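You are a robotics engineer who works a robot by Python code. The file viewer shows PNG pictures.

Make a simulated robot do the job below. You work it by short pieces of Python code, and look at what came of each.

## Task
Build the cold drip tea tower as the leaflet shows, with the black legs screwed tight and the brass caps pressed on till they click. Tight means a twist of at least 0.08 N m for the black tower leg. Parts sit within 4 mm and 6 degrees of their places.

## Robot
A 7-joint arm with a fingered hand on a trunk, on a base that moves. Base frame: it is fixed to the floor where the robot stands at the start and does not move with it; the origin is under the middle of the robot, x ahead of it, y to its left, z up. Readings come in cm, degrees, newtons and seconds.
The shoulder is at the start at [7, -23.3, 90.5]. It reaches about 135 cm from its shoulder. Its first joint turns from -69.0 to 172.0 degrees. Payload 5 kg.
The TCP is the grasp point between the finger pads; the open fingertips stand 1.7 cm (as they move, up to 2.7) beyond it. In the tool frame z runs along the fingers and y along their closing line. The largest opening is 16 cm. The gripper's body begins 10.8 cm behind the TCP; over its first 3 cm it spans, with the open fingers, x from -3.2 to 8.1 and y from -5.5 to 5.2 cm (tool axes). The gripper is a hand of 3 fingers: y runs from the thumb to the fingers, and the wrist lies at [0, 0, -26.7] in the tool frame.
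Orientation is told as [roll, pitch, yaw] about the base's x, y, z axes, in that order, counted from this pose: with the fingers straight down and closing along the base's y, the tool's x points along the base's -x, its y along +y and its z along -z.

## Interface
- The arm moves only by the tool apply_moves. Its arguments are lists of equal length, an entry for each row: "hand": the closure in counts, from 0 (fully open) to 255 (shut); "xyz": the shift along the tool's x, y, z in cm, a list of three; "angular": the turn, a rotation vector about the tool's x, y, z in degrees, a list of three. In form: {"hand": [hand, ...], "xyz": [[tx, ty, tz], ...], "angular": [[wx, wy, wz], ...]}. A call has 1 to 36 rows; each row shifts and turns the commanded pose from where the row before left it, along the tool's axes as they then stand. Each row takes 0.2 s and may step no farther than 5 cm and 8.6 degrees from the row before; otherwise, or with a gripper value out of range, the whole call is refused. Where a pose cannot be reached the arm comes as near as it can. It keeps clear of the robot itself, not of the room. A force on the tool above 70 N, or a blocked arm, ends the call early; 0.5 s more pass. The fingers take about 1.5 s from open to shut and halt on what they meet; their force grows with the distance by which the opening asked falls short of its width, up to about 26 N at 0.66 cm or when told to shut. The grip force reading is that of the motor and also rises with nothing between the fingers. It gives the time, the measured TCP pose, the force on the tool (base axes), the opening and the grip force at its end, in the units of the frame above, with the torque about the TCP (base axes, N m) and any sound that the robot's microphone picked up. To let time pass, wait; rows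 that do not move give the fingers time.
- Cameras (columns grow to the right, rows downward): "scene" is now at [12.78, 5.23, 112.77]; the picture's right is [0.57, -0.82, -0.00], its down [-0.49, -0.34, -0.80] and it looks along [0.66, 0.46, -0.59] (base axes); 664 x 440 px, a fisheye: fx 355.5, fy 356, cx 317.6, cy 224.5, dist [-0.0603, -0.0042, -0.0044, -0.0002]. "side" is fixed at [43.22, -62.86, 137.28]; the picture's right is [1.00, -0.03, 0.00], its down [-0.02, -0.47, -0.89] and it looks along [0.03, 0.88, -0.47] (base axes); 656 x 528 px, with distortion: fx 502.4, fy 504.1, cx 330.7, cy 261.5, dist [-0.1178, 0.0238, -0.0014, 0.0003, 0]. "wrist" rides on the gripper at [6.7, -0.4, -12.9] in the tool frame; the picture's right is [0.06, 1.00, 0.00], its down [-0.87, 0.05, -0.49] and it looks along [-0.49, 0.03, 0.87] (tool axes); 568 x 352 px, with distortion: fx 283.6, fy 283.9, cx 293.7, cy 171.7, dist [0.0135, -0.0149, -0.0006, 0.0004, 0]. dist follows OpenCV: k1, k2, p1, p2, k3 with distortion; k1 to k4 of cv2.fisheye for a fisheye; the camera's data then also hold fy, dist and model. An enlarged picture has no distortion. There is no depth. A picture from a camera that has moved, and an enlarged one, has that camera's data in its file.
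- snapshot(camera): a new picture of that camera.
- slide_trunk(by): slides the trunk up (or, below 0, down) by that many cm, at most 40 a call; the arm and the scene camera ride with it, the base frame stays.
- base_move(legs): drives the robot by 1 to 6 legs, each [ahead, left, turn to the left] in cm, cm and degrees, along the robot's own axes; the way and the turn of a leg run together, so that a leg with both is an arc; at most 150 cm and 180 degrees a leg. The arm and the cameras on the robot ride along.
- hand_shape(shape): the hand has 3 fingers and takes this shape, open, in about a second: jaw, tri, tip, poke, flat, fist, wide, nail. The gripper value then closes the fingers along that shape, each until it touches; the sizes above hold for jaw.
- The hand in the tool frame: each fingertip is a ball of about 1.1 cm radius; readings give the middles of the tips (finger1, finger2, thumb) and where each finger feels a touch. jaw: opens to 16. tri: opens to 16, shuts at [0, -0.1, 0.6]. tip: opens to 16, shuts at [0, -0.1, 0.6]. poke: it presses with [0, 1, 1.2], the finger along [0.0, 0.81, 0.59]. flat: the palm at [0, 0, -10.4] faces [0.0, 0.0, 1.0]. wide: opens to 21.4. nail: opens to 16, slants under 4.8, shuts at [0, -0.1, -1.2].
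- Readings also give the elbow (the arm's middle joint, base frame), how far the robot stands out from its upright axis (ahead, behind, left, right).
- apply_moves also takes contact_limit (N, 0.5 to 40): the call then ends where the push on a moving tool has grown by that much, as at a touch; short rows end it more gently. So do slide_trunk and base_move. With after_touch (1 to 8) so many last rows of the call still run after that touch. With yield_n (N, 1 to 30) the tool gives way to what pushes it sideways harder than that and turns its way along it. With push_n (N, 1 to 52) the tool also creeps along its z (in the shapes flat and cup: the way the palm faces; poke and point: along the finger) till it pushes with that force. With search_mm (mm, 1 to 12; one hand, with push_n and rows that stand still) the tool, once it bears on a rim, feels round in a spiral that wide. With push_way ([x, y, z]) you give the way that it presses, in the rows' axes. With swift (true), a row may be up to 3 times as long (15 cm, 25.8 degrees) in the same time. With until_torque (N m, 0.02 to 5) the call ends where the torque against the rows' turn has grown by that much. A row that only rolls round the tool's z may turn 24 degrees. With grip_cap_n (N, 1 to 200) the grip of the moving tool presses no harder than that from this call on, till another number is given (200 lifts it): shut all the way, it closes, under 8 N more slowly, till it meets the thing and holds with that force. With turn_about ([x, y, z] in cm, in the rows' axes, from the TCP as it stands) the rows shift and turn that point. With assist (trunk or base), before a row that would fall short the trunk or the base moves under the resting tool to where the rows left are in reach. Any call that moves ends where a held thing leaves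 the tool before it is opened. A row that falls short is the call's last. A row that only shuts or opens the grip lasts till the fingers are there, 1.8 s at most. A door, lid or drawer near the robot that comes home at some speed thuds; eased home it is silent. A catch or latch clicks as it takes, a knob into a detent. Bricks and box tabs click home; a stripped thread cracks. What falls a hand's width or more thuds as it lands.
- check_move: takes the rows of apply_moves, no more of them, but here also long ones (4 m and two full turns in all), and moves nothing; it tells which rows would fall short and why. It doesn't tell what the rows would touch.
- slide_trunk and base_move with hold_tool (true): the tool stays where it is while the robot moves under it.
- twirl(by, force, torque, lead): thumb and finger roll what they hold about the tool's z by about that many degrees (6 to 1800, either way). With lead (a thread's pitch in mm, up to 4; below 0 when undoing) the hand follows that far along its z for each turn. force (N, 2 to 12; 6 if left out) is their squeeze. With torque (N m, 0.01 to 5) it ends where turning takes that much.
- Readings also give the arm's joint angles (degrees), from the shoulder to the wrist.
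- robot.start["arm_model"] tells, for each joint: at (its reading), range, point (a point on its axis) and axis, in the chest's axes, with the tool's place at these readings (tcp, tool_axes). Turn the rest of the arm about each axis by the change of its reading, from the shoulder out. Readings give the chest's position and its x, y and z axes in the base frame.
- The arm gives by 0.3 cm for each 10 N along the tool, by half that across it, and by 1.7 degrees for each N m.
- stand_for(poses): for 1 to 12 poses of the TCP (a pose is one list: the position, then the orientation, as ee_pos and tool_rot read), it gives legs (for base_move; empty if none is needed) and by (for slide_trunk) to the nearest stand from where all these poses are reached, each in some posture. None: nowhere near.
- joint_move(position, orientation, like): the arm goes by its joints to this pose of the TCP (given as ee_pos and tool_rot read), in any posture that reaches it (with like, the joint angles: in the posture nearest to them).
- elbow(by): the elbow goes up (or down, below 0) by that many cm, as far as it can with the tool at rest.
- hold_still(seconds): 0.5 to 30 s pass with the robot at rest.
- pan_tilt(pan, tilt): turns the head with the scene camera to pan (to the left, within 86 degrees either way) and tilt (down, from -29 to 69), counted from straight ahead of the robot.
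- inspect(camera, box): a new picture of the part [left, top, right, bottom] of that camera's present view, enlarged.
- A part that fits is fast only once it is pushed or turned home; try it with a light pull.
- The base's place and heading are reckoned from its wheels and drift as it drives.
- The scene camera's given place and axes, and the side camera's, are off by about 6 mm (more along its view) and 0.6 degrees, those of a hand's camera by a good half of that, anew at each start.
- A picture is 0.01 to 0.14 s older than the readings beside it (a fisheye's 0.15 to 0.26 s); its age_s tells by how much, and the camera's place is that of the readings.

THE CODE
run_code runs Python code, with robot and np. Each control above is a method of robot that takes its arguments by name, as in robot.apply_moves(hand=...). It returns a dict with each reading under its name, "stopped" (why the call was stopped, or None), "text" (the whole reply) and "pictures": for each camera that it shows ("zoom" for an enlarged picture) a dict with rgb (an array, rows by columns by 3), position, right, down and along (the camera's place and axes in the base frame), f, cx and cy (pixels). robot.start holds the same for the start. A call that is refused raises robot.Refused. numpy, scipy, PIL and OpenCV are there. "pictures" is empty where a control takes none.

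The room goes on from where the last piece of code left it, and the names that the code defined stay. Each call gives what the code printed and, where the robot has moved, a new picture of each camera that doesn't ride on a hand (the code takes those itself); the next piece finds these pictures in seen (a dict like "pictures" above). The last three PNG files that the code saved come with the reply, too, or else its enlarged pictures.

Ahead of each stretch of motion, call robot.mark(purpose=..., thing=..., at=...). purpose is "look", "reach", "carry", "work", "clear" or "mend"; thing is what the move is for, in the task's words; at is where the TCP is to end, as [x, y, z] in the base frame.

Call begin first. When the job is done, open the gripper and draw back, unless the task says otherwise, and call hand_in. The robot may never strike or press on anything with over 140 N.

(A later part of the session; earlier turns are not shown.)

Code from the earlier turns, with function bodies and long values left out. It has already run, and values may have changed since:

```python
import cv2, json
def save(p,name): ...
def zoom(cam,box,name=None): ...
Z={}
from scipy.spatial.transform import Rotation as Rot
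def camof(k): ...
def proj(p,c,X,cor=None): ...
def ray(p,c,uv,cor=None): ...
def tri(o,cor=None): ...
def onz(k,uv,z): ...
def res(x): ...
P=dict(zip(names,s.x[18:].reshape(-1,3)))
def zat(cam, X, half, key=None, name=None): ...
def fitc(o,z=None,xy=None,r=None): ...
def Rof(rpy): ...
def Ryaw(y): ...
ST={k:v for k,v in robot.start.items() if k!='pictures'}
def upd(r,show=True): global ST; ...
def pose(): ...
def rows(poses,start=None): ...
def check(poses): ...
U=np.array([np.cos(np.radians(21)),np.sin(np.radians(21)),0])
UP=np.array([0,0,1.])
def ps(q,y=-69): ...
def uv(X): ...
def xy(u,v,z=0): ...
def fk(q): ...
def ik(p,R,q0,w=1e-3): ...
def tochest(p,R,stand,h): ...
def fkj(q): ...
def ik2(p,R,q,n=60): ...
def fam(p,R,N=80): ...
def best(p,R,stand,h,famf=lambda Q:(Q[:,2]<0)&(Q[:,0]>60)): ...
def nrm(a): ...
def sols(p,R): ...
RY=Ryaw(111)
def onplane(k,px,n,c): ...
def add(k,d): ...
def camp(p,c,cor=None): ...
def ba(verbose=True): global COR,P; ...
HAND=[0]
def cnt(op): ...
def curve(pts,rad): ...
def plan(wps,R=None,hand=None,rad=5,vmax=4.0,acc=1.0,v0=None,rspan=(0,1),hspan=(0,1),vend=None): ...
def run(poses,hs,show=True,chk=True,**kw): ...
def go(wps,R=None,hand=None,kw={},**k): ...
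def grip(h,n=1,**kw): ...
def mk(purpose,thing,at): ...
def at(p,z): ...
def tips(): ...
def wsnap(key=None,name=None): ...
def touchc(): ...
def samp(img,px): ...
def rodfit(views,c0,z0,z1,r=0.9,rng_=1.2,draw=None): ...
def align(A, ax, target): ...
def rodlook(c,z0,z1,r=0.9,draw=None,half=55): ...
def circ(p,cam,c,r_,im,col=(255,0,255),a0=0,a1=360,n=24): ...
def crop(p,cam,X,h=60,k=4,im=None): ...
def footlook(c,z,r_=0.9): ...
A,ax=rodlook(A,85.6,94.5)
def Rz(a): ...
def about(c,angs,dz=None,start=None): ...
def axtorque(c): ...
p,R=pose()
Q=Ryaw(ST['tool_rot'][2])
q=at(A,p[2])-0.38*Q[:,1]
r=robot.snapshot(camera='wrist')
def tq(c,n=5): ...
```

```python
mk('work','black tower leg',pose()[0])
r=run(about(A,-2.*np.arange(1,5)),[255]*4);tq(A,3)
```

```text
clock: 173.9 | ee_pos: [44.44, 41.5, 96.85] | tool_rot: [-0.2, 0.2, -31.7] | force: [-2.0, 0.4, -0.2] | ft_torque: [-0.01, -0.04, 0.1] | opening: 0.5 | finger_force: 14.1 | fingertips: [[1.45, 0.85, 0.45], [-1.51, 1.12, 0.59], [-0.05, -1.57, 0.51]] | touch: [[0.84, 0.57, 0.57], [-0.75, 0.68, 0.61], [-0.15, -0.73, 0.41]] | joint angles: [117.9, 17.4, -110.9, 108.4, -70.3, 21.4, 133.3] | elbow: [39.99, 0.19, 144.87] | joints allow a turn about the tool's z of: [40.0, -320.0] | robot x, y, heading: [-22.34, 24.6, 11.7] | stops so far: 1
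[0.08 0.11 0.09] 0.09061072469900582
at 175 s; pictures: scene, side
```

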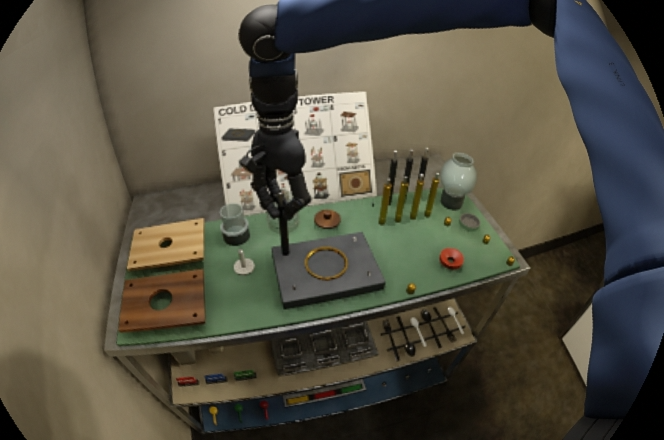

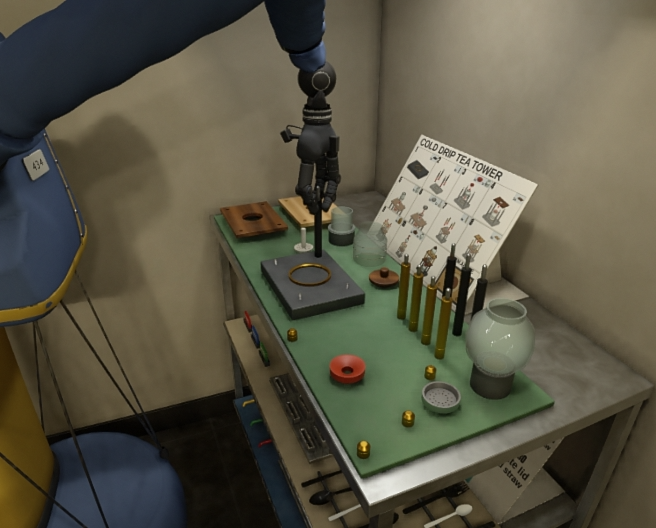

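```python
mk('work','black tower leg',pose()[0])
r=grip(255,2,grip_cap_n=24)
r=run(about(A,-2.*np.arange(1,9)),[255]*8,until_torque=0.07);tq(A,3)
```

```text
clock: 175.9 | ee_pos: [44.41, 41.56, 96.89] | tool_rot: [-0.2, 0.2, -31.7] | force: [-2.1, -1.1, -1.0] | mean force: [-2.28, -0.39, 0.26] | ft_torque: [0.02, -0.05, 0.11] | opening: 0.48 | finger_force: 24.4 | fingertips: [[1.49, 0.74, 0.53], [-1.57, 1.06, 0.55], [-0.08, -1.55, 0.34]] | touch: [[0.79, 0.5, 0.46], [-0.79, 0.72, 0.64], [-0.09, -0.65, 0.4]] | joint angles: [117.8, 17.4, -110.9, 108.4, -70.3, 21.4, 133.3] | elbow: [39.99, 0.19, 144.87] | joints allow a turn about the tool's z of: [40.0, -320.0] | robot x, y, heading: [-22.34, 24.6, 11.7] | stops so far: 1
clock: 178.9 | ee_pos: [44.37, 41.6, 96.87] | tool_rot: [-0.2, 0.2, -43.2] | force: [-1.6, -0.7, 0.2] | ft_torque: [-0.01, -0.09, 0.15] | opening: 0.49 | finger_force: 24.3 | fingertips: [[1.48, 0.62, 0.49], [-1.57, 1.06, 0.55], [-0.08, -1.55, 0.34]] | touch: [[0.84, 0.35, 0.52], [-0.92, 0.6, 0.63], [0.03, -0.6, 0.51]] | joint angles: [117.1, 17.6, -110.0, 108.4, -71.2, 20.9, 144.7] | elbow: [40.34, 0.26, 144.39] | joints allow a turn about the tool's z of: [30.0, -330.0] | robot x, y, heading: [-22.33, 24.6, 11.7] | stops so far: 1 | stopped in row 7: the torque grew by the amount asked; the commanded pose is now the measured one
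[0.15 0.13 0.15] 0.1439829567166883
at 180 s; pictures: scene, side
```

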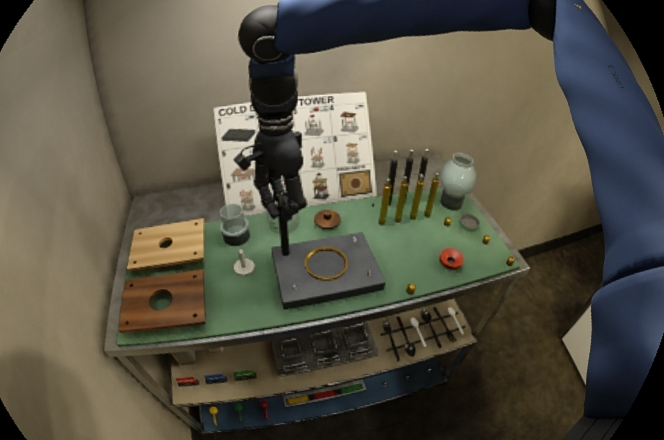

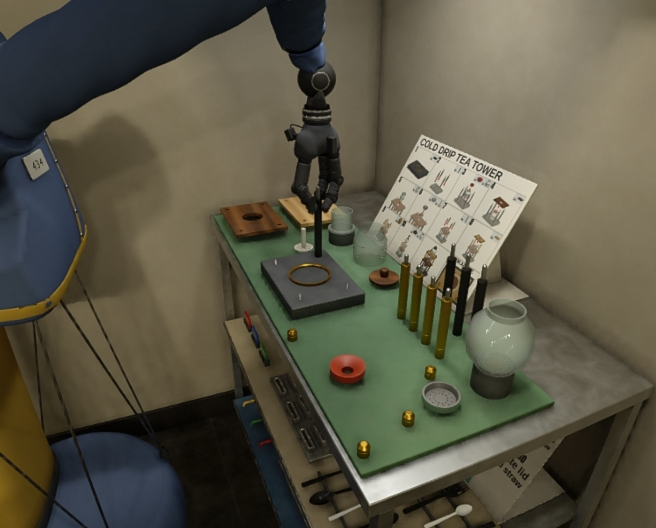

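```python
def patch(k,X,hw,n1,n2,st=.02):
    g=np.arange(-hw,hw+1e-6,st);G=X+g[None,:,None]*n1+g[:,None,None]*n2
    return samp(Z[k]['rgb'].astype(np.float32),proj(Z[k],camof(k),G)).astype(np.float32)
def track(kref,Xref,kcur,Xg,hw=.7,sr=.8):
    o,_=camp(Z[kcur],camof(kcur));d=nrm(Xg-o);n1=nrm(np.cross(d,UP));n2=np.cross(d,n1)
    a=patch(kref,Xref,hw,n1,n2);b_=patch(kcur,Xg,hw+sr,n1,n2);m=cv2.matchTemplate(b_,a,cv2.TM_CCOEFF_NORMED);_,mx,_,(i,j)=cv2.minMaxLoc(m)
    return proj(Z[kcur],camof(kcur),Xg+(i*.02-sr)*n1+(j*.02-sr)*n2),mx
P0={k:v.copy() for k,v in P.items()}
def studs(ns):
    zat('side',[42.6,32.3,84.5],55,'dT');zat('scene',[42.6,32.3,84.5],55,'sT')
    for n in ns:
        a,m1=track('d1',P0[n]-.5*UP,'dT',P[n]-.5*UP);b_,m2=track('s10',P0[n]-.5*UP,'sT',P[n]-.5*UP)
        X=tri({'dT':a,'sT':b_})+.5*UP;print(n,X,X-P0[n],round(m1,2),round(m2,2))
        if min(m1,m2)>.7: P[n]=at(X,85.35)
def leave_and_reach(g,thing,zc,R=RY,op=3.0,zpre=None,op0=3.2,rel='black tower leg'):
    p,Rc=pose();mk('clear',rel,at(p,zc))
    run([(p,Rc)]*2,[cnt(op0)]*2,show=False)
    mk('reach',thing,g)
    return go([at(p,zc),at(g,zc),at(g,zpre or g[2])],R,cnt(op),rad=5,rspan=(.08,.8),hspan=(.3,.8))
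g=at(P['K2'],94.55)+0.27*U
r=leave_and_reach(g,'black tower leg',108)
studs(['sA','sC','sD'])
zat('wrist',at(P['K2'],95),110,'wR','a.png');print(proj(Z['wR'],'wrist',P['K2']))
```

```text
clock: 190.2 | ee_pos: [69.32, 18.37, 100.34] | tool_rot: [-0.1, 0.2, 111.2] | force: [0.4, 1.1, -0.1] | ft_torque: [0.01, 0.01, 0.05] | opening: 3.07 | finger_force: 0.1 | fingertips: [[1.44, 2.55, 0.63], [-1.47, 2.53, 0.58], [-0.08, -2.65, 0.46]] | joint angles: [123.9, 27.2, -131.2, 85.6, -68.3, 30.9, -45.8] | elbow: [37.03, -10.22, 146.94] | joints allow a turn about the tool's z of: [220.0, -130.0] | robot x, y, heading: [-22.33, 24.6, 11.7] | stops so far: 1
clock: 191.6 | ee_pos: [69.3, 18.41, 94.61] | tool_rot: [0.0, 0.1, 111.1] | force: [-0.2, 0.5, 0.2] | ft_torque: [-0.01, 0.01, 0.02] | opening: 3.07 | finger_force: 0.1 | fingertips: [[1.44, 2.55, 0.63], [-1.47, 2.53, 0.58], [-0.08, -2.65, 0.46]] | joint angles: [118.6, 28.8, -128.1, 86.0, -68.4, 25.8, -45.4] | elbow: [39.0, -11.48, 142.98] | joints allow a turn about the tool's z of: [220.0, -130.0] | robot x, y, heading: [-22.34, 24.6, 11.7] | stops so far: 1
sA [34.85 37.85 85.36] [-0.06 -0.    0.02] 0.96 0.98
sC [50.39 26.74 85.38] [-0.01  0.06  0.03] 0.87 0.97
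sD [40.71 22.93 85.37] [0.01 0.02 0.02] 0.93 0.96
[287.96 280.09]
at 192 s; pictures: scene, side, a.png
```

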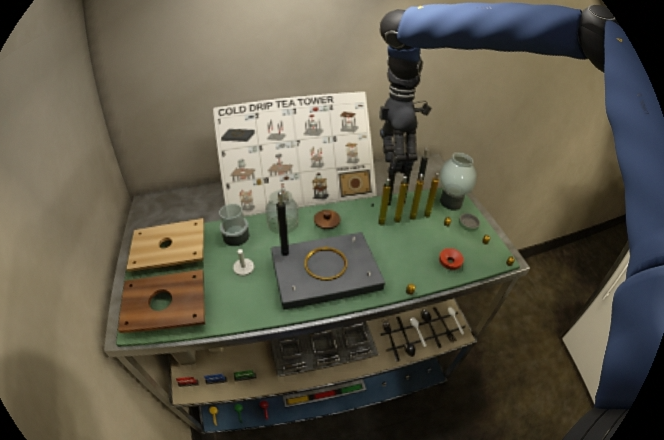

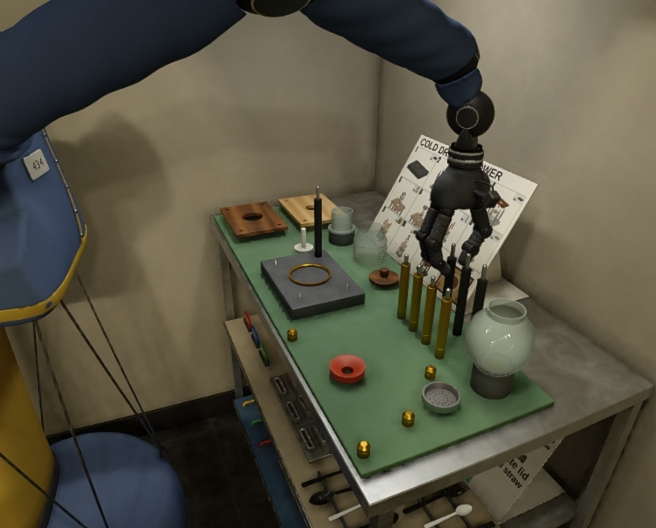

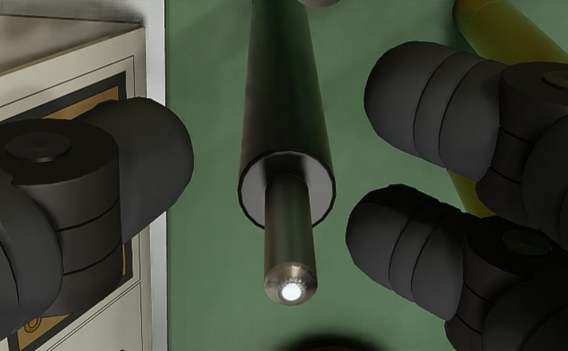

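```python
def plan(wps,R=None,hand=None,rad=5,vmax=4.3,acc=1.1,v0=None,rspan=(0,1),hspan=(0,1),vend=None,turn=None):
    p,Rc=pose();R=Rc if R is None else R
    out,L=curve([p]+list(wps),rad);Lt=L[-1]
    rv=Rot.from_matrix(R@Rc.T).as_rotvec();ang=np.degrees(np.linalg.norm(rv))
    if turn is not None and ang>90 and rv[2]*turn<0: rv=-nrm(rv)*np.radians(360-ang);ang=360-ang
    s=np.linspace(0,Lt,600);x=(s/max(Lt,1e-9)-rspan[0])/(rspan[1]-rspan[0])
    w=np.clip(np.minimum(x,1-x)/.15,0,1);th=np.cumsum(w);th/=th[-1];dth=np.gradient(th*ang,s+1e-12*np.arange(600))
    v=np.minimum(vmax,np.minimum(np.sqrt((v0 or .35)**2+2*acc*s),np.sqrt((vend or .3)**2+2*acc*.8*(Lt-s))));v=np.minimum(v,8.2/np.maximum(dth,1e-6))
    t=np.r_[0,np.cumsum(np.diff(s)/np.minimum(v[1:],v[:-1]))];n=max(1,int(np.ceil(t[-1])))
    ss=np.interp(np.linspace(0,t[-1],n+1)[1:],t,s);f=ss/max(Lt,1e-9)
    poses=[(np.array([np.interp(a,L,out[:,j]) for j in range(3)]),Rot.from_rotvec(rv*np.interp(a,s,th)).as_matrix()@Rc) for a in ss]
    h1=HAND[0] if hand is None else hand
    hs=[int(round(HAND[0]+(h1-HAND[0])*np.clip((a-hspan[0])/(hspan[1]-hspan[0]),0,1))) for a in f]
    return poses,hs
def pretilt(R,tx,ty):
    ax=nrm(R@np.array([np.radians(tx),np.radians(ty),-1]));c=np.cross(ax,UP);return Rot.from_rotvec(c).as_matrix()@R
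def pickleg(K,S,yaw,zc=111.5,tilt=(-.4,2.2),thing='black tower leg',cap=14,zfoot=85.95):
    global DROP
    grip(255,2,grip_cap_n=cap);p,R=pose();DROP=p[2]-81.45
    try: c,_=touchc()
    except Exception as e: print('touch?',e);c=np.array([0,.35])
    Q=pretilt(Ryaw(yaw),*tilt);tg=at(S,zfoot+DROP-.6)-Q@np.array([c[0],c[1]+.1,.6])
    mk('carry',thing,tg)
    ps_,hs=plan([at(p,zc),at(tg,zc),tg],Q,rad=[4,6],rspan=(.12,.97),turn=1);print(len(hs),'rows',c)
    return run(ps_,hs)
r=pickleg(P['K2'],P['sA'],266)
A,ax=rodlook(P['sA'],86.3,95,draw='a.png')
```

```text
clock: 193.4 | ee_pos: [69.3, 18.41, 94.56] | tool_rot: [0.0, 0.1, 111.1] | force: [-0.7, 0.3, 0.0] | mean force: [-0.12, 0.14, -0.08] | ft_torque: [0.01, 0.01, 0.02] | opening: 0.73 | finger_force: 14.1 | fingertips: [[1.55, 1.18, 0.5], [-1.54, 1.35, 0.6], [0.0, -1.36, 0.4]] | touch: [[0.78, 0.89, 0.52], [-0.77, 0.9, 0.57], [0.0, -0.4, 0.37]] | joint angles: [118.6, 28.8, -128.1, 86.0, -68.3, 25.8, -45.4] | elbow: [39.0, -11.48, 142.98] | joints allow a turn about the tool's z of: [220.0, -130.0] | robot x, y, heading: [-22.33, 24.6, 11.7] | stops so far: 1
27 rows [0.   0.48]
clock: 199.3 | ee_pos: [34.37, 37.82, 99.05] | tool_rot: [2.3, -0.6, -94.3] | force: [0.3, 0.9, -1.9] | ft_torque: [0.0, 0.0, 0.01] | opening: 0.71 | finger_force: 13.6 | fingertips: [[1.55, 1.18, 0.5], [-1.54, 1.35, 0.6], [0.0, -1.36, 0.4]] | touch: [[0.8, 0.88, 0.41], [-0.78, 0.93, 0.5], [0.02, -0.42, 0.42]] | joint angles: [134.0, 14.6, -122.0, 124.8, -52.7, 23.1, -148.1] | elbow: [31.76, 0.85, 157.41] | joints allow a turn about the tool's z of: [320.0, -20.0] | robot x, y, heading: [-22.34, 24.6, 11.7] | stops so far: 1
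rod offset [-0.27 -0.22] tilt [0.24 0.68]
at 199 s; pictures: scene, side, a.png
```

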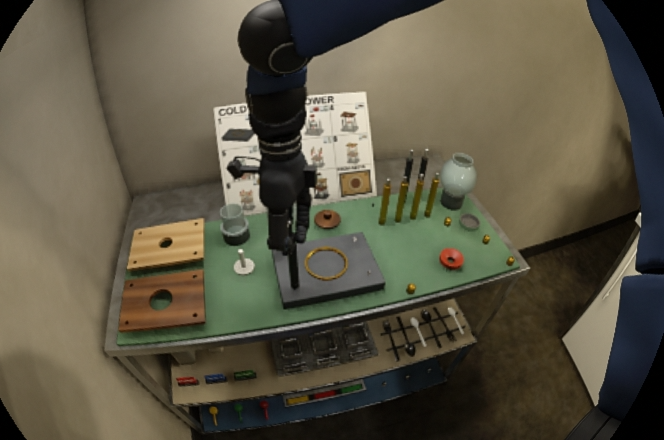

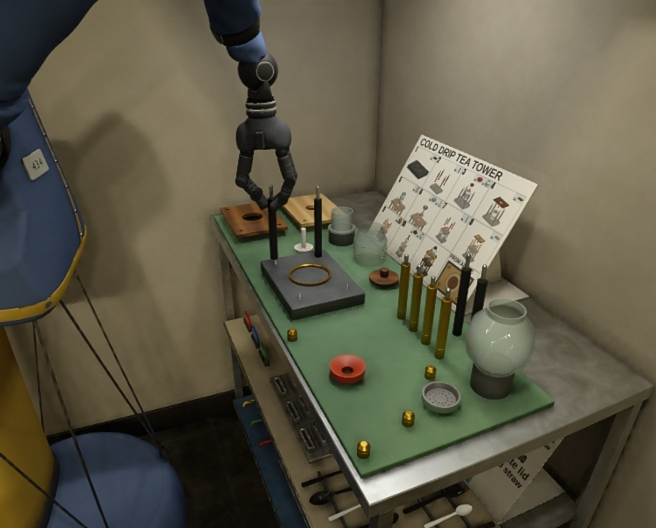

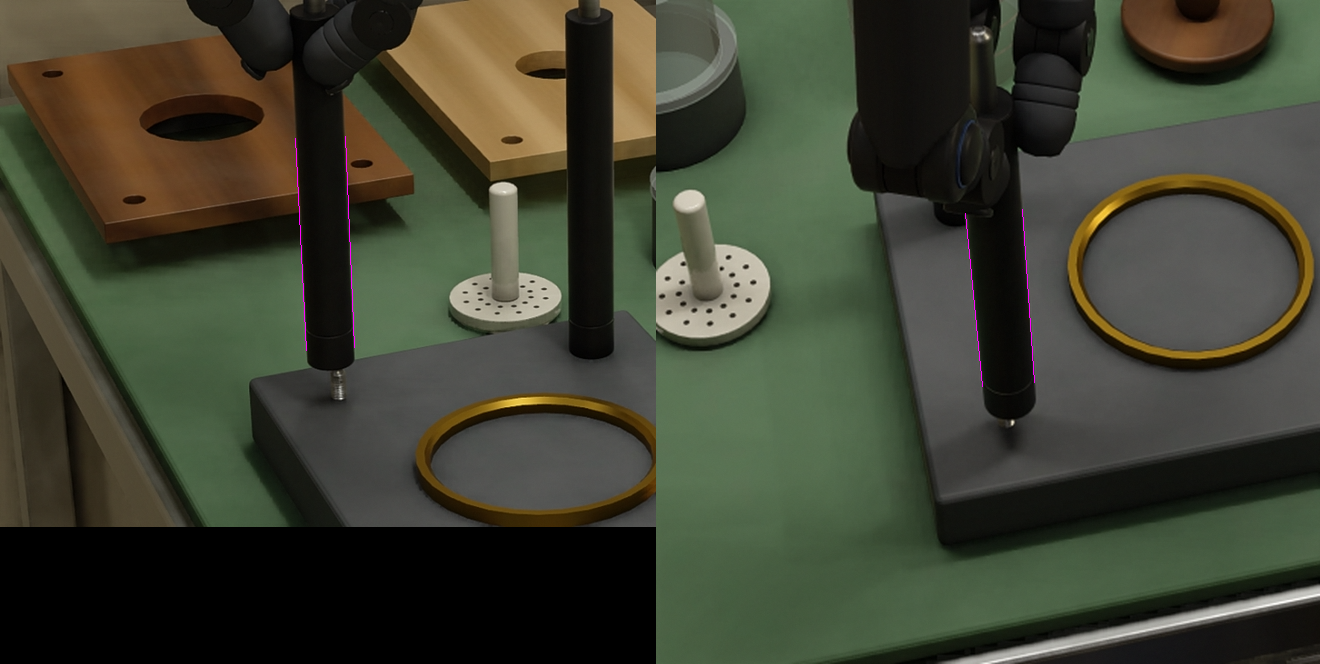

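```python
def center_down(A,ax,S,zfoot,drop,r_=0.9):
    p,R=pose();foot=A+ax*(p[2]-drop-A[2]);q=p+at(S,zfoot)-foot
    return run([(at(q,(p[2]*2+q[2])/3),R),(q,R)],[255]*2)
mk('carry','black tower leg',pose()[0]+at(P['sA']-A,-1.4))
r=center_down(A,ax,P['sA'],85.55,DROP)
A,ax=rodlook(P['sA'],85.9,95)
if np.linalg.norm((A-P['sA'])[:2])<.16:
    mk('work','black tower leg',pose()[0]-[0,0,1.1])
    r=grip(255,4,push_n=5,search_mm=3);print('foot z',pose()[0][2]-DROP)
    A,ax=rodlook(P['sA'],85.6,94.5,draw='a.png')
```

```text
clock: 200.2 | ee_pos: [34.41, 38.04, 98.74] | tool_rot: [2.3, -0.6, -94.3] | force: [-0.8, 0.1, -1.0] | ft_torque: [0.01, -0.02, -0.03] | opening: 0.71 | finger_force: 13.5 | fingertips: [[1.55, 1.18, 0.5], [-1.54, 1.35, 0.6], [0.0, -1.36, 0.4]] | touch: [[0.8, 0.93, 0.5], [-0.81, 0.89, 0.45], [0.03, -0.43, 0.4]] | joint angles: [133.6, 14.3, -122.2, 124.4, -52.7, 22.8, -148.2] | elbow: [32.18, 1.09, 157.0] | joints allow a turn about the tool's z of: [320.0, -20.0] | robot x, y, heading: [-22.33, 24.6, 11.7] | stops so far: 1
rod offset [-0.06 -0.05] tilt [0.5  0.82]
clock: 218.2 | ee_pos: [34.32, 37.99, 97.57] | tool_rot: [2.6, -0.4, -94.2] | force: [1.1, -3.6, 1.1] | mean force: [-0.61, -0.02, 2.17] | ft_torque: [-0.06, 0.01, -0.07] | opening: 0.71 | finger_force: 13.9 | fingertips: [[1.56, 1.31, 0.54], [-1.54, 1.35, 0.6], [0.03, -1.16, 0.38]] | touch: [[0.8, 0.89, 0.43], [-0.79, 1.01, 0.48], [-0.11, -0.26, 0.42]] | joint angles: [131.9, 14.5, -121.2, 124.8, -54.0, 21.0, -147.8] | elbow: [33.29, 1.25, 155.89] | joints allow a turn about the tool's z of: [320.0, -20.0] | the tool went since the first touch: [-0.14, 0.02, -0.01] | robot x, y, heading: [-22.33, 24.6, 11.7] | stops so far: 1
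foot z 84.46
rod offset [-0.02  0.09] tilt [-0.01  0.1 ]
at 218 s; pictures: scene, side, a.png
```

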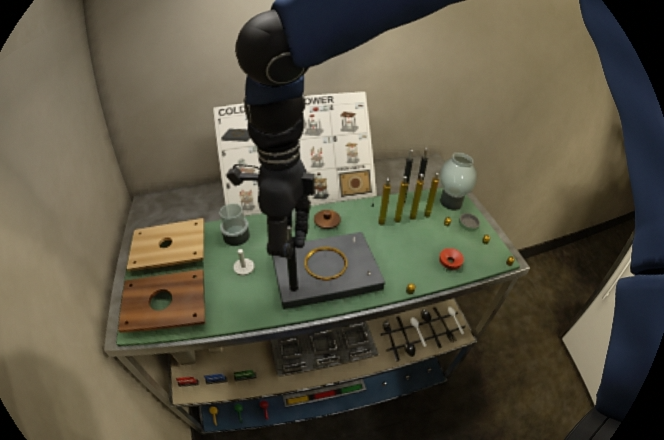

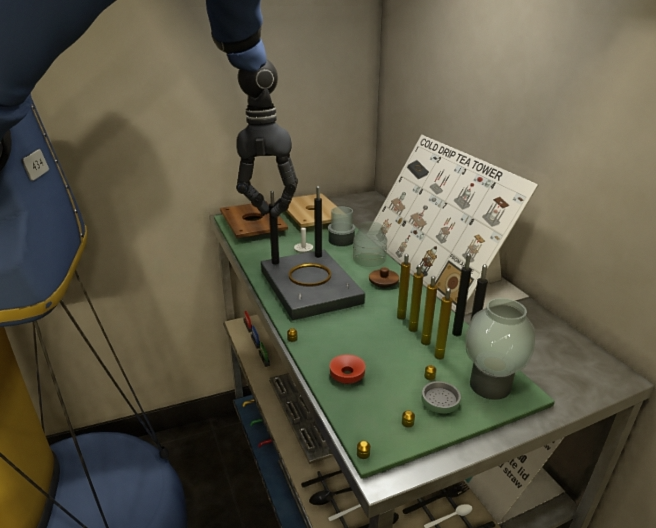

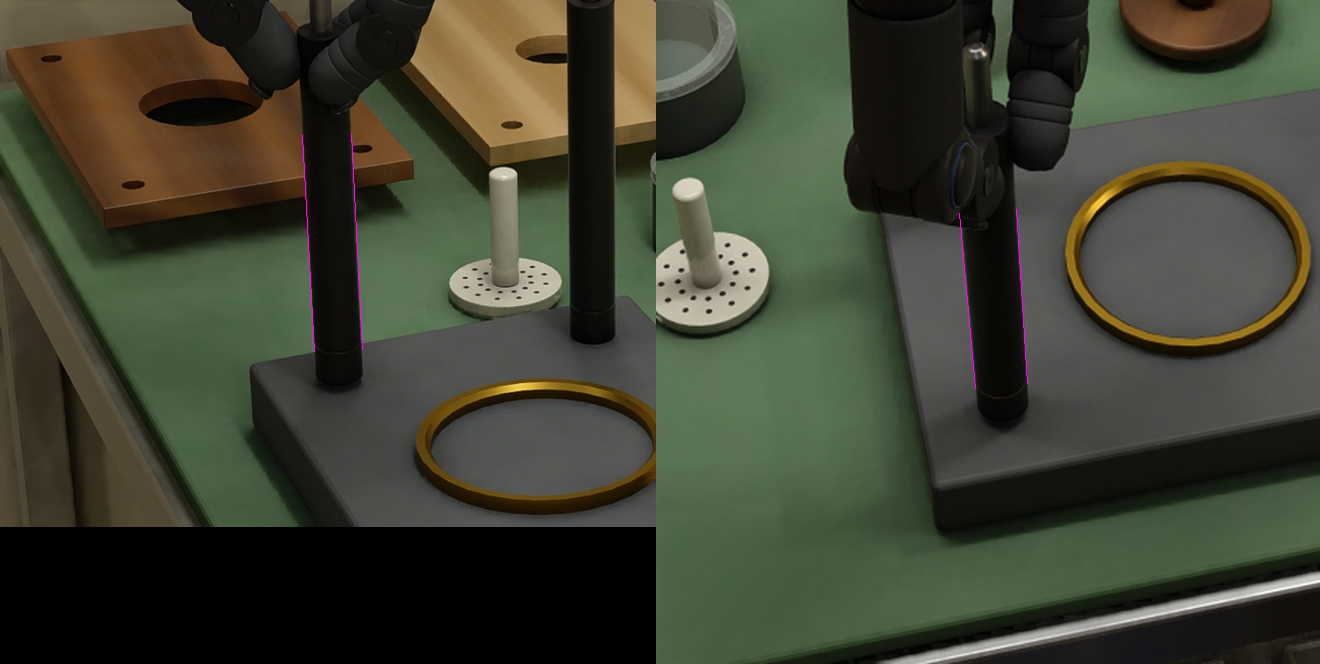

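```python
def legc(A):
    p,R=pose();c,_=touchc();return (at(p+R@np.r_[c,.5],0)+at(A,0))/2
def first_stroke(A,deg=300):
    n=36;a=-np.linspace(0,deg,n+1)[1:];c=legc(A)
    return run(about(c,a,dz=a/360*.1),[255]*n,chk=False,until_torque=0.12)
def ramp(deg,mx=22):
    n=int(np.ceil(deg/mx))+1;w=np.ones(n);w[0]=w[-1]=.5;return w*deg/w.sum()
def rewind(c,deg,z):
    # open, square the hand over the leg, and roll back about the leg's axis
    p,R=pose();Q=Ryaw(ST['tool_rot'][2]);q=at(c,z)-0.3*Q[:,1];h=cnt(2.6)
    xs,ws=rows([(p,R),(q,Q)]);st=ramp(deg)
    # rows given for the point 0.3 cm along y (turn_about)
    o=np.array([0,.3,0]);xs,ws=rows([(p+R@o,R),(q+Q@o,Q)],start=(p+R@o,R))
    r=upd(robot.apply_moves(hand=[h]*(2+len(st)),xyz=xs+[[0,0,0]]*len(st),angular=ws+[[0,0,-float(a)] for a in st],turn_about=[0,.3,0]),False);HAND[0]=h;return r
def stroke(deg,mx=22,tq_=0.11,cap=20):
    grip(255,1,grip_cap_n=cap);st=ramp(deg,mx)
    return upd(robot.apply_moves(hand=[255]*len(st),xyz=[[0,0,float(a)/3600] for a in st],angular=[[0,0,float(a)] for a in st],turn_about=[0,.3,0],until_torque=tq_))
mk('work','black tower leg',pose()[0]-[0,0,.3])
y0=ST['joint angles'][6]
r=first_stroke(A);print('turned',ST['joint angles'][6]-y0)
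A,ax=rodlook(A,85.6,94.5)
try:
    r=rewind(A,ST['joint angles'][6]+160,97.2);print(r['text'])
except robot.Refused as e: print('refused',e)
```

```text
clock: 225.8 | ee_pos: [34.52, 37.39, 97.53] | tool_rot: [2.4, -0.1, -34.2] | force: [2.6, -3.1, -2.2] | ft_torque: [-0.01, 0.01, -0.01] | opening: 0.69 | finger_force: 14.5 | fingertips: [[1.5, 1.08, 0.54], [-1.54, 1.35, 0.6], [0.0, -1.29, 0.41]] | touch: [[0.79, 0.88, 0.46], [-0.92, 0.94, 0.48], [-0.04, -0.41, 0.4]] | joint angles: [119.2, 22.0, -106.4, 124.8, -69.5, 17.0, 148.4] | elbow: [39.48, -4.22, 145.42] | joints allow a turn about the tool's z of: [20.0, -320.0] | robot x, y, heading: [-22.33, 24.6, 11.7] | stops so far: 1
turned 296.20000000000005
rod offset [-0.01 -0.02] tilt [0.17 0.24]
clock: 231.3
ee_pos: [34.42, 38.14, 97.09]
tool_rot: [0.0, -0.1, -85.4]
force: [-0.6, -0.1, -0.4]
ft_torque: [0.01, -0.03, 0.04]
opening: 2.75
finger_force: 0.0
shape: tip
fingertips: [[1.48, 2.45, 0.65], [-1.45, 2.42, 0.69], [0.03, -2.56, 0.54]]
joint angles: [134.4, 13.3, -126.1, 123.9, -47.4, 23.6, -157.1]
elbow: [31.57, 1.78, 157.59]
joints allow a turn about the tool's z of: [330.0, -20.0]
trunk travel left (down, up): [-59.4, 34.6]
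robot x, y, heading: [-22.33, 24.6, 11.7]
stands out: [65.9, 28.0, 28.0, 43.0]
chest position: [-21.68, 24.46, 120.42]
chest axes: [[0.9787, 0.2053, -0.004], [-0.2053, 0.9787, 0.0022], [0.0044, -0.0013, 1.0]]
head pan, tilt: [-4.0, 41.9]
stops so far: 1
at 231 s; pictures: scene, side, 189_zoom.png, 190_zoom.png
```

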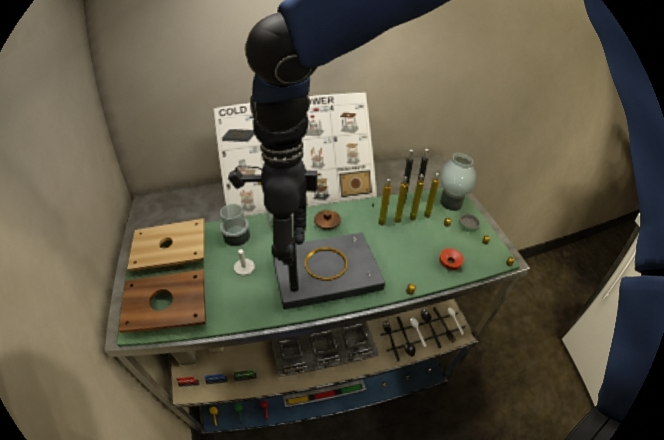

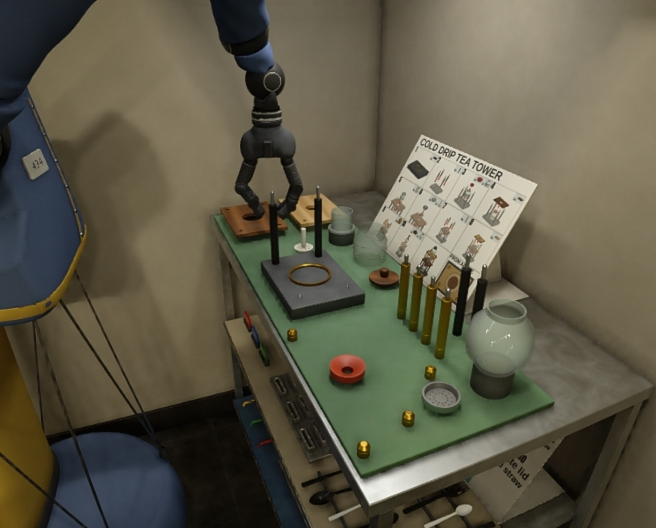

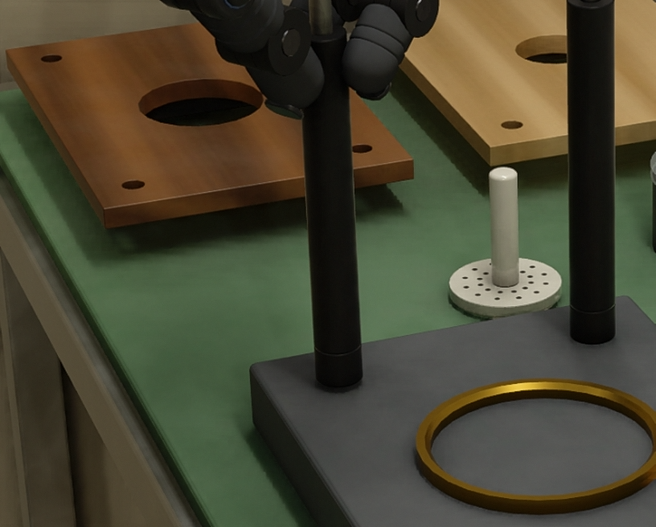

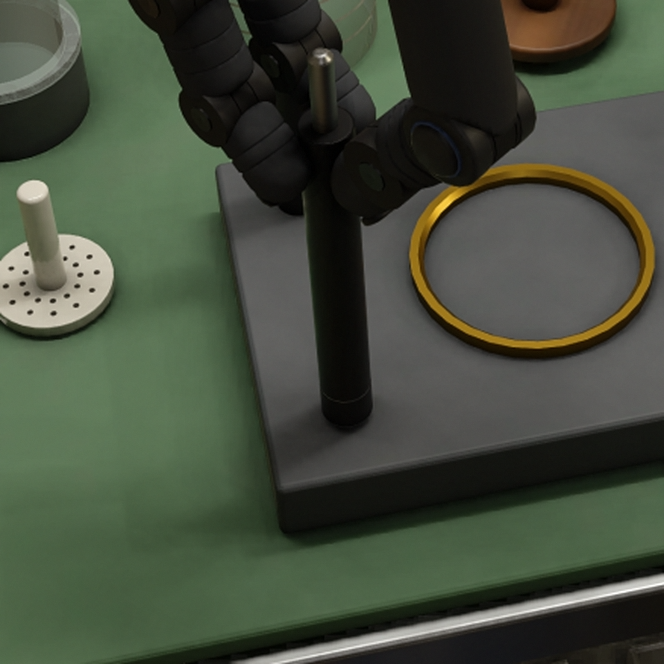

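```python
def stroke(c,deg,mx=22,tq_=0.11,cap=20):
    p,R=pose();q=at(c,p[2])-0.3*R[:,1]
    run([(q,R)],[255],show=False,chk=False,grip_cap_n=cap);st=ramp(deg,mx);j0=ST['joint angles'][6];print('F',ST['force'],end=' ')
    r=upd(robot.apply_moves(hand=[255]*len(st),xyz=[[0,0,float(a)/3600] for a in st],angular=[[0,0,float(a)] for a in st],turn_about=[0,.3,0],until_torque=tq_),False)
    print('turned',round(ST['joint angles'][6]-j0),'F',ST['force'],'T',ST['ft_torque'],round(axtorque(c),3),ST['ee_pos'],ST['joint angles'],r['stopped'],[l for l in r['text'].split('\n') if 'sound' in l or 'heard' in l]);return r
mk('work','black tower leg',pose()[0]-[0,0,.2])
r=stroke(A,315)
if not r['stopped']:
    rewind(A,ST['joint angles'][6]+160,97.1);r=stroke(A,315)
A,ax=rodlook(A,85.6,94.5);footlook(A,84.12)
```

```text
F [0.1, 0.0, -0.3] turned 311 F [2.4, -1.5, 0.1] T [0.03, -0.03, -0.03] -0.018 [34.59, 37.57, 97.1] [118.5, 21.0, -106.6, 123.3, -70.7, 18.5, 154.1] None []
F [-3.6, -0.4, -0.5] turned 311 F [-2.7, -5.2, 1.2] T [-0.04, -0.01, 0.01] 0.023 [34.41, 37.63, 96.9] [118.3, 20.6, -106.6, 122.7, -70.9, 19.2, 154.6] None []
rod offset [-0. -0.] tilt [ 0.21 -0.15]
at 246 s; pictures: scene, side, a.png
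```

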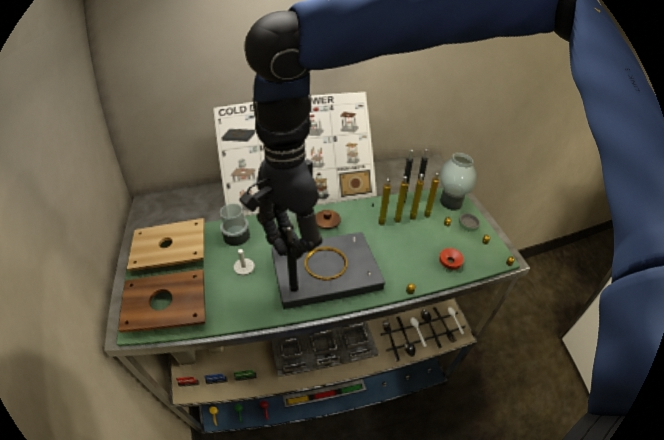

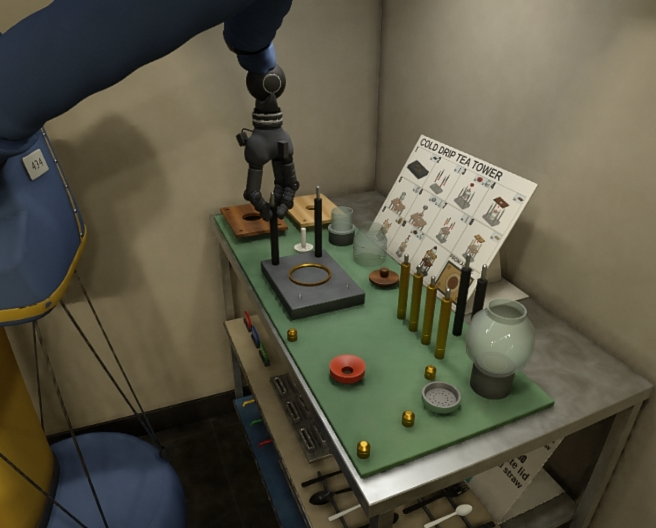

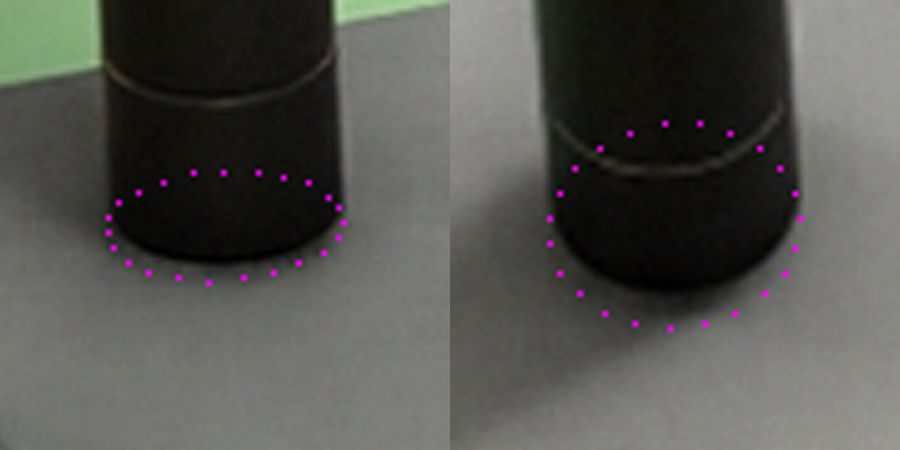

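```python
mk('work','black tower leg',pose()[0]-[0,0,.05])
rewind(A,ST['joint angles'][6]+160,97.0);r=stroke(A,310,mx=10,tq_=0.12,cap=23)
if r['stopped']: tq(A,3)
footlook(A,84.12)
```

```text
F [-0.4, -1.0, -0.3] turned 181 F [3.4, -0.6, -0.3] T [-0.01, -0.04, 0.1] 0.1 [35.28, 37.83, 96.88] [124.3, 19.0, -114.2, 122.9, -62.5, 20.2, 25.3] stopped in row 20: the torque grew by the amount asked; the commanded pose is now the measured one []
[0.1  0.08 0.07] 0.08486564017022906
at 259 s; pictures: scene, side, a.png
```

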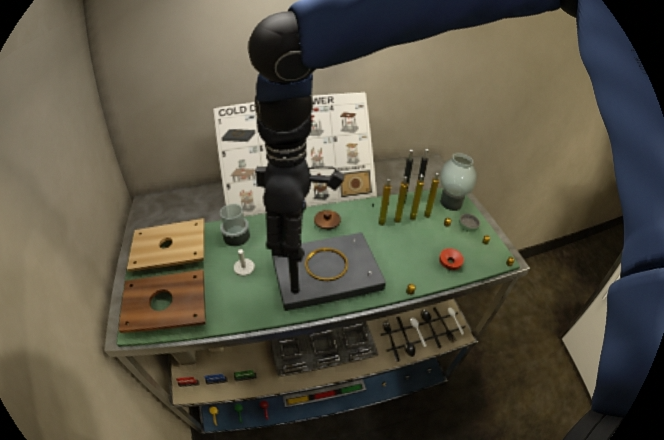

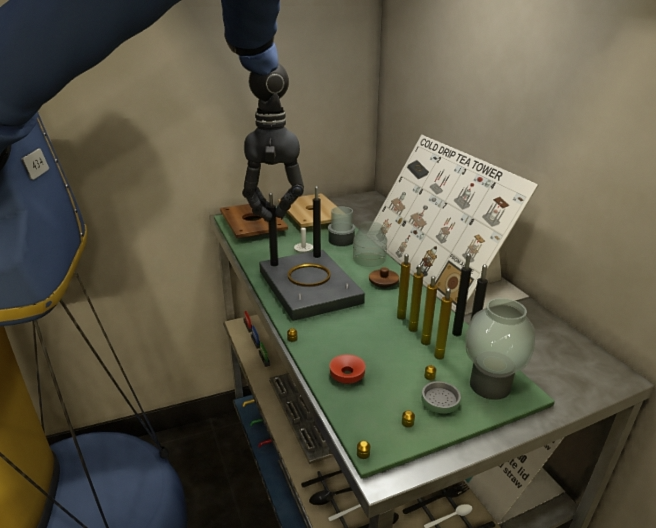

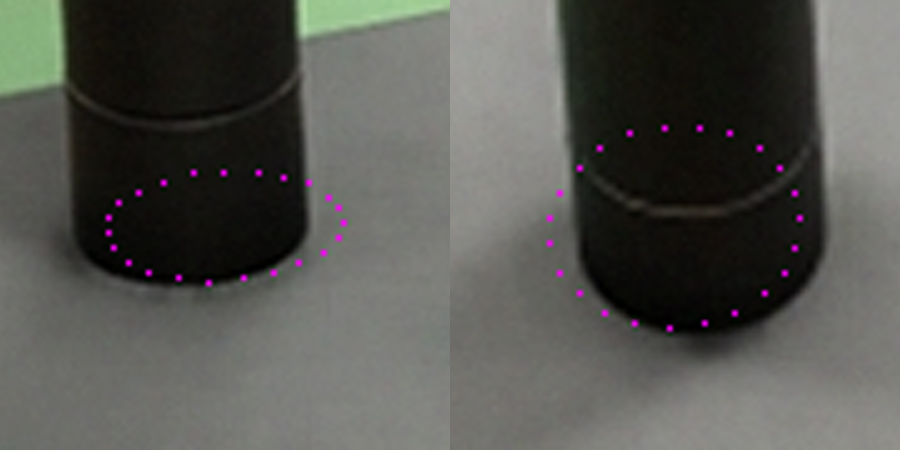

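```python
A,ax=rodlook(A,85.6,94.5)
def final_twist(A,dt,n=10):
    c=legc(A);p,R=pose();print('c',c,A)
    r=run(about(c,-2.*np.arange(1,n+1)),[255]*n,chk=False,until_torque=dt,grip_cap_n=25);return tq(c,3)
mk('work','black tower leg',pose()[0])
final_twist(A,0.075)
```

```text
rod offset [-0.25 -0.26] tilt [-0.01  0.1 ]
c [34.61 37.68  0.  ] [34.57 37.65 85.6 ]
clock: 259.4 | ee_pos: [35.32, 37.8, 96.88] | tool_rot: [-0.5, -0.2, 86.8] | force: [2.3, -0.2, 0.1] | ft_torque: [-0.03, 0.03, 0.17] | opening: 0.33 | finger_force: 24.8 | fingertips: [[1.52, 1.55, 0.57], [-1.53, 0.92, 0.4], [0.0, -1.13, 0.45]] | touch: [[0.9, 1.13, 0.59], [-0.83, 0.87, 0.39], [0.16, -0.2, 0.37]] | joint angles: [124.1, 19.0, -113.9, 122.9, -63.0, 20.0, 27.1] | elbow: [37.41, -1.91, 149.61] | joints allow a turn about the tool's z of: [140.0, -200.0] | robot x, y, heading: [-22.34, 24.6, 11.7] | stops so far: 1 | stopped in row 3: the torque grew by the amount asked; the commanded pose is now the measured one
[0.11 0.13 0.13] 0.12701897688073607
at 261 s; pictures: scene, side, 212_zoom.png, 213_zoom.png
```

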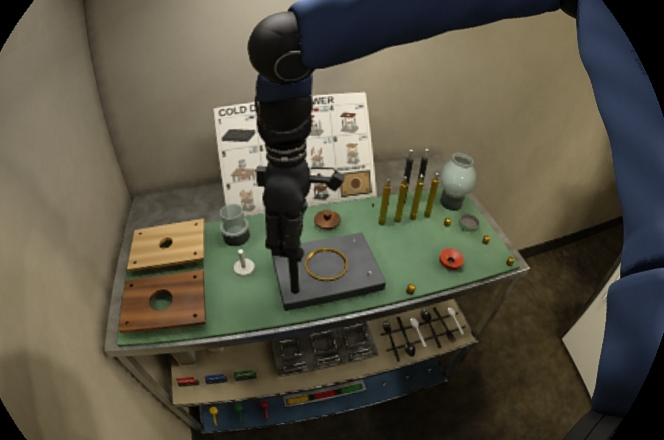

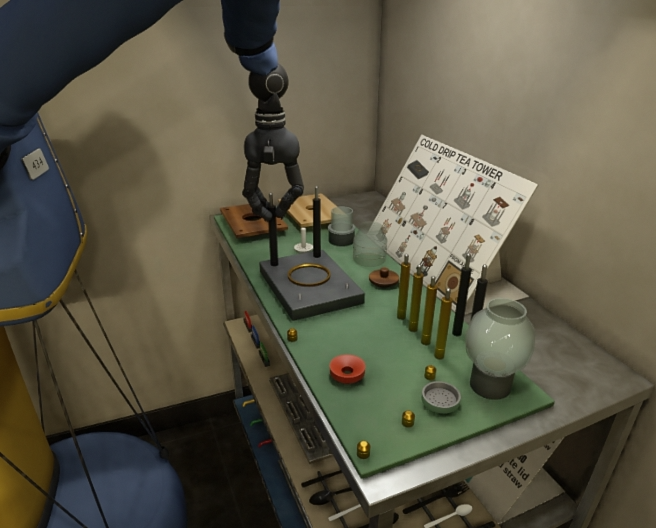

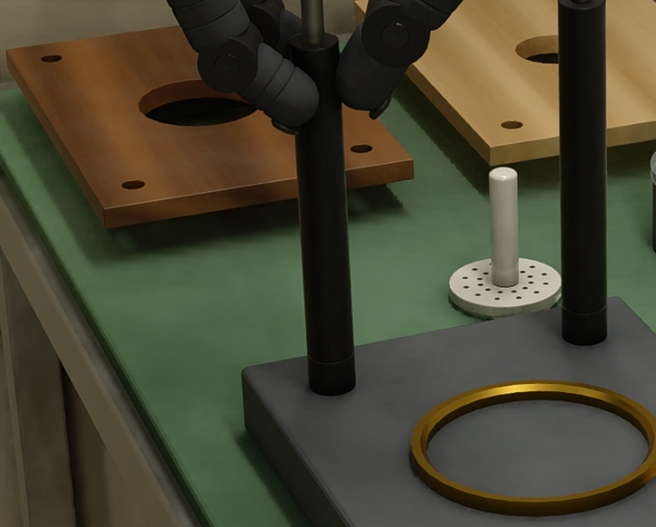

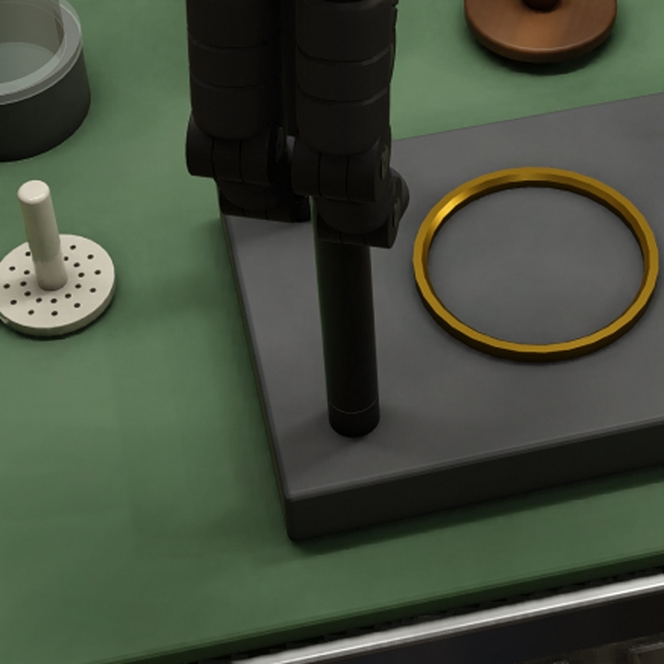

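```python
g=at(P['K3'],94.55)+0.33*U
r=leave_and_reach(g,'black tower leg',108)
studs(['sC','sD'])
zat('wrist',at(P['K3'],95),110,'wR','b.png');print(proj(Z['wR'],'wrist',P['K3']))
if not r['stopped']:
    r=pickleg(P['K3'],P['sC'],241,zfoot=85.85)
    A,ax=rodlook(P['sC'],86.3,95,draw='a.png')
```

```text
clock: 266.3 | ee_pos: [71.03, 14.18, 94.67] | tool_rot: [-0.2, 0.0, 111.0] | force: [0.2, 0.5, 0.3] | ft_torque: [0.02, 0.01, 0.0] | opening: 2.9 | finger_force: 0.0 | fingertips: [[1.5, 2.63, 0.74], [-1.44, 2.69, 0.71], [-0.02, -2.71, 0.49]] | joint angles: [119.3, 30.7, -130.2, 84.2, -68.3, 26.5, -49.3] | elbow: [38.49, -13.05, 142.61] | joints allow a turn about the tool's z of: [220.0, -130.0] | robot x, y, heading: [-22.33, 24.6, 11.7] | stops so far: 1
sC [50.32 26.72 85.4 ] [-0.08  0.05  0.05] 0.92 0.97
sD [40.7  22.79 85.37] [ 0.   -0.11  0.01] 0.92 0.97
[291.73 278.82]
clock: 267.9 | ee_pos: [71.04, 14.21, 94.64] | tool_rot: [-0.2, 0.0, 111.0] | force: [-0.9, -0.5, 0.4] | mean force: [0.11, -0.05, 0.04] | ft_torque: [0.02, 0.01, 0.0] | opening: 0.35 | finger_force: 10.0 | fingertips: [[1.48, 1.2, 0.62], [-1.58, 1.1, 0.67], [-0.07, -1.51, 0.59]] | touch: [[0.84, 0.76, 0.59], [-0.81, 0.72, 0.75], [0.01, -0.65, 0.46]] | joint angles: [119.2, 30.7, -130.2, 84.1, -68.3, 26.6, -49.3] | elbow: [38.49, -13.05, 142.61] | joints allow a turn about the tool's z of: [220.0, -130.0] | robot x, y, heading: [-22.33, 24.6, 11.7] | stops so far: 1
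23 rows [0.03 0.29]
clock: 272.8 | ee_pos: [49.89, 26.78, 99.22] | tool_rot: [2.2, -0.4, -119.1] | force: [0.0, -0.7, -0.8] | ft_torque: [0.0, 0.0, 0.04] | opening: 0.38 | finger_force: 13.8 | fingertips: [[1.47, 1.07, 0.6], [-1.58, 1.1, 0.67], [0.0, -1.39, 0.41]] | touch: [[0.84, 0.8, 0.62], [-0.78, 0.78, 0.61], [-0.03, -0.56, 0.5]] | joint angles: [132.0, 24.6, -130.5, 113.2, -58.6, 24.9, -147.0] | elbow: [33.19, -8.75, 153.76] | joints allow a turn about the tool's z of: [320.0, -30.0] | robot x, y, heading: [-22.34, 24.6, 11.7] | stops so far: 1
rod offset [-0.18  0.02] tilt [ 0.39 -0.1 ]
at 273 s; pictures: scene, side, b.png, a.png
```

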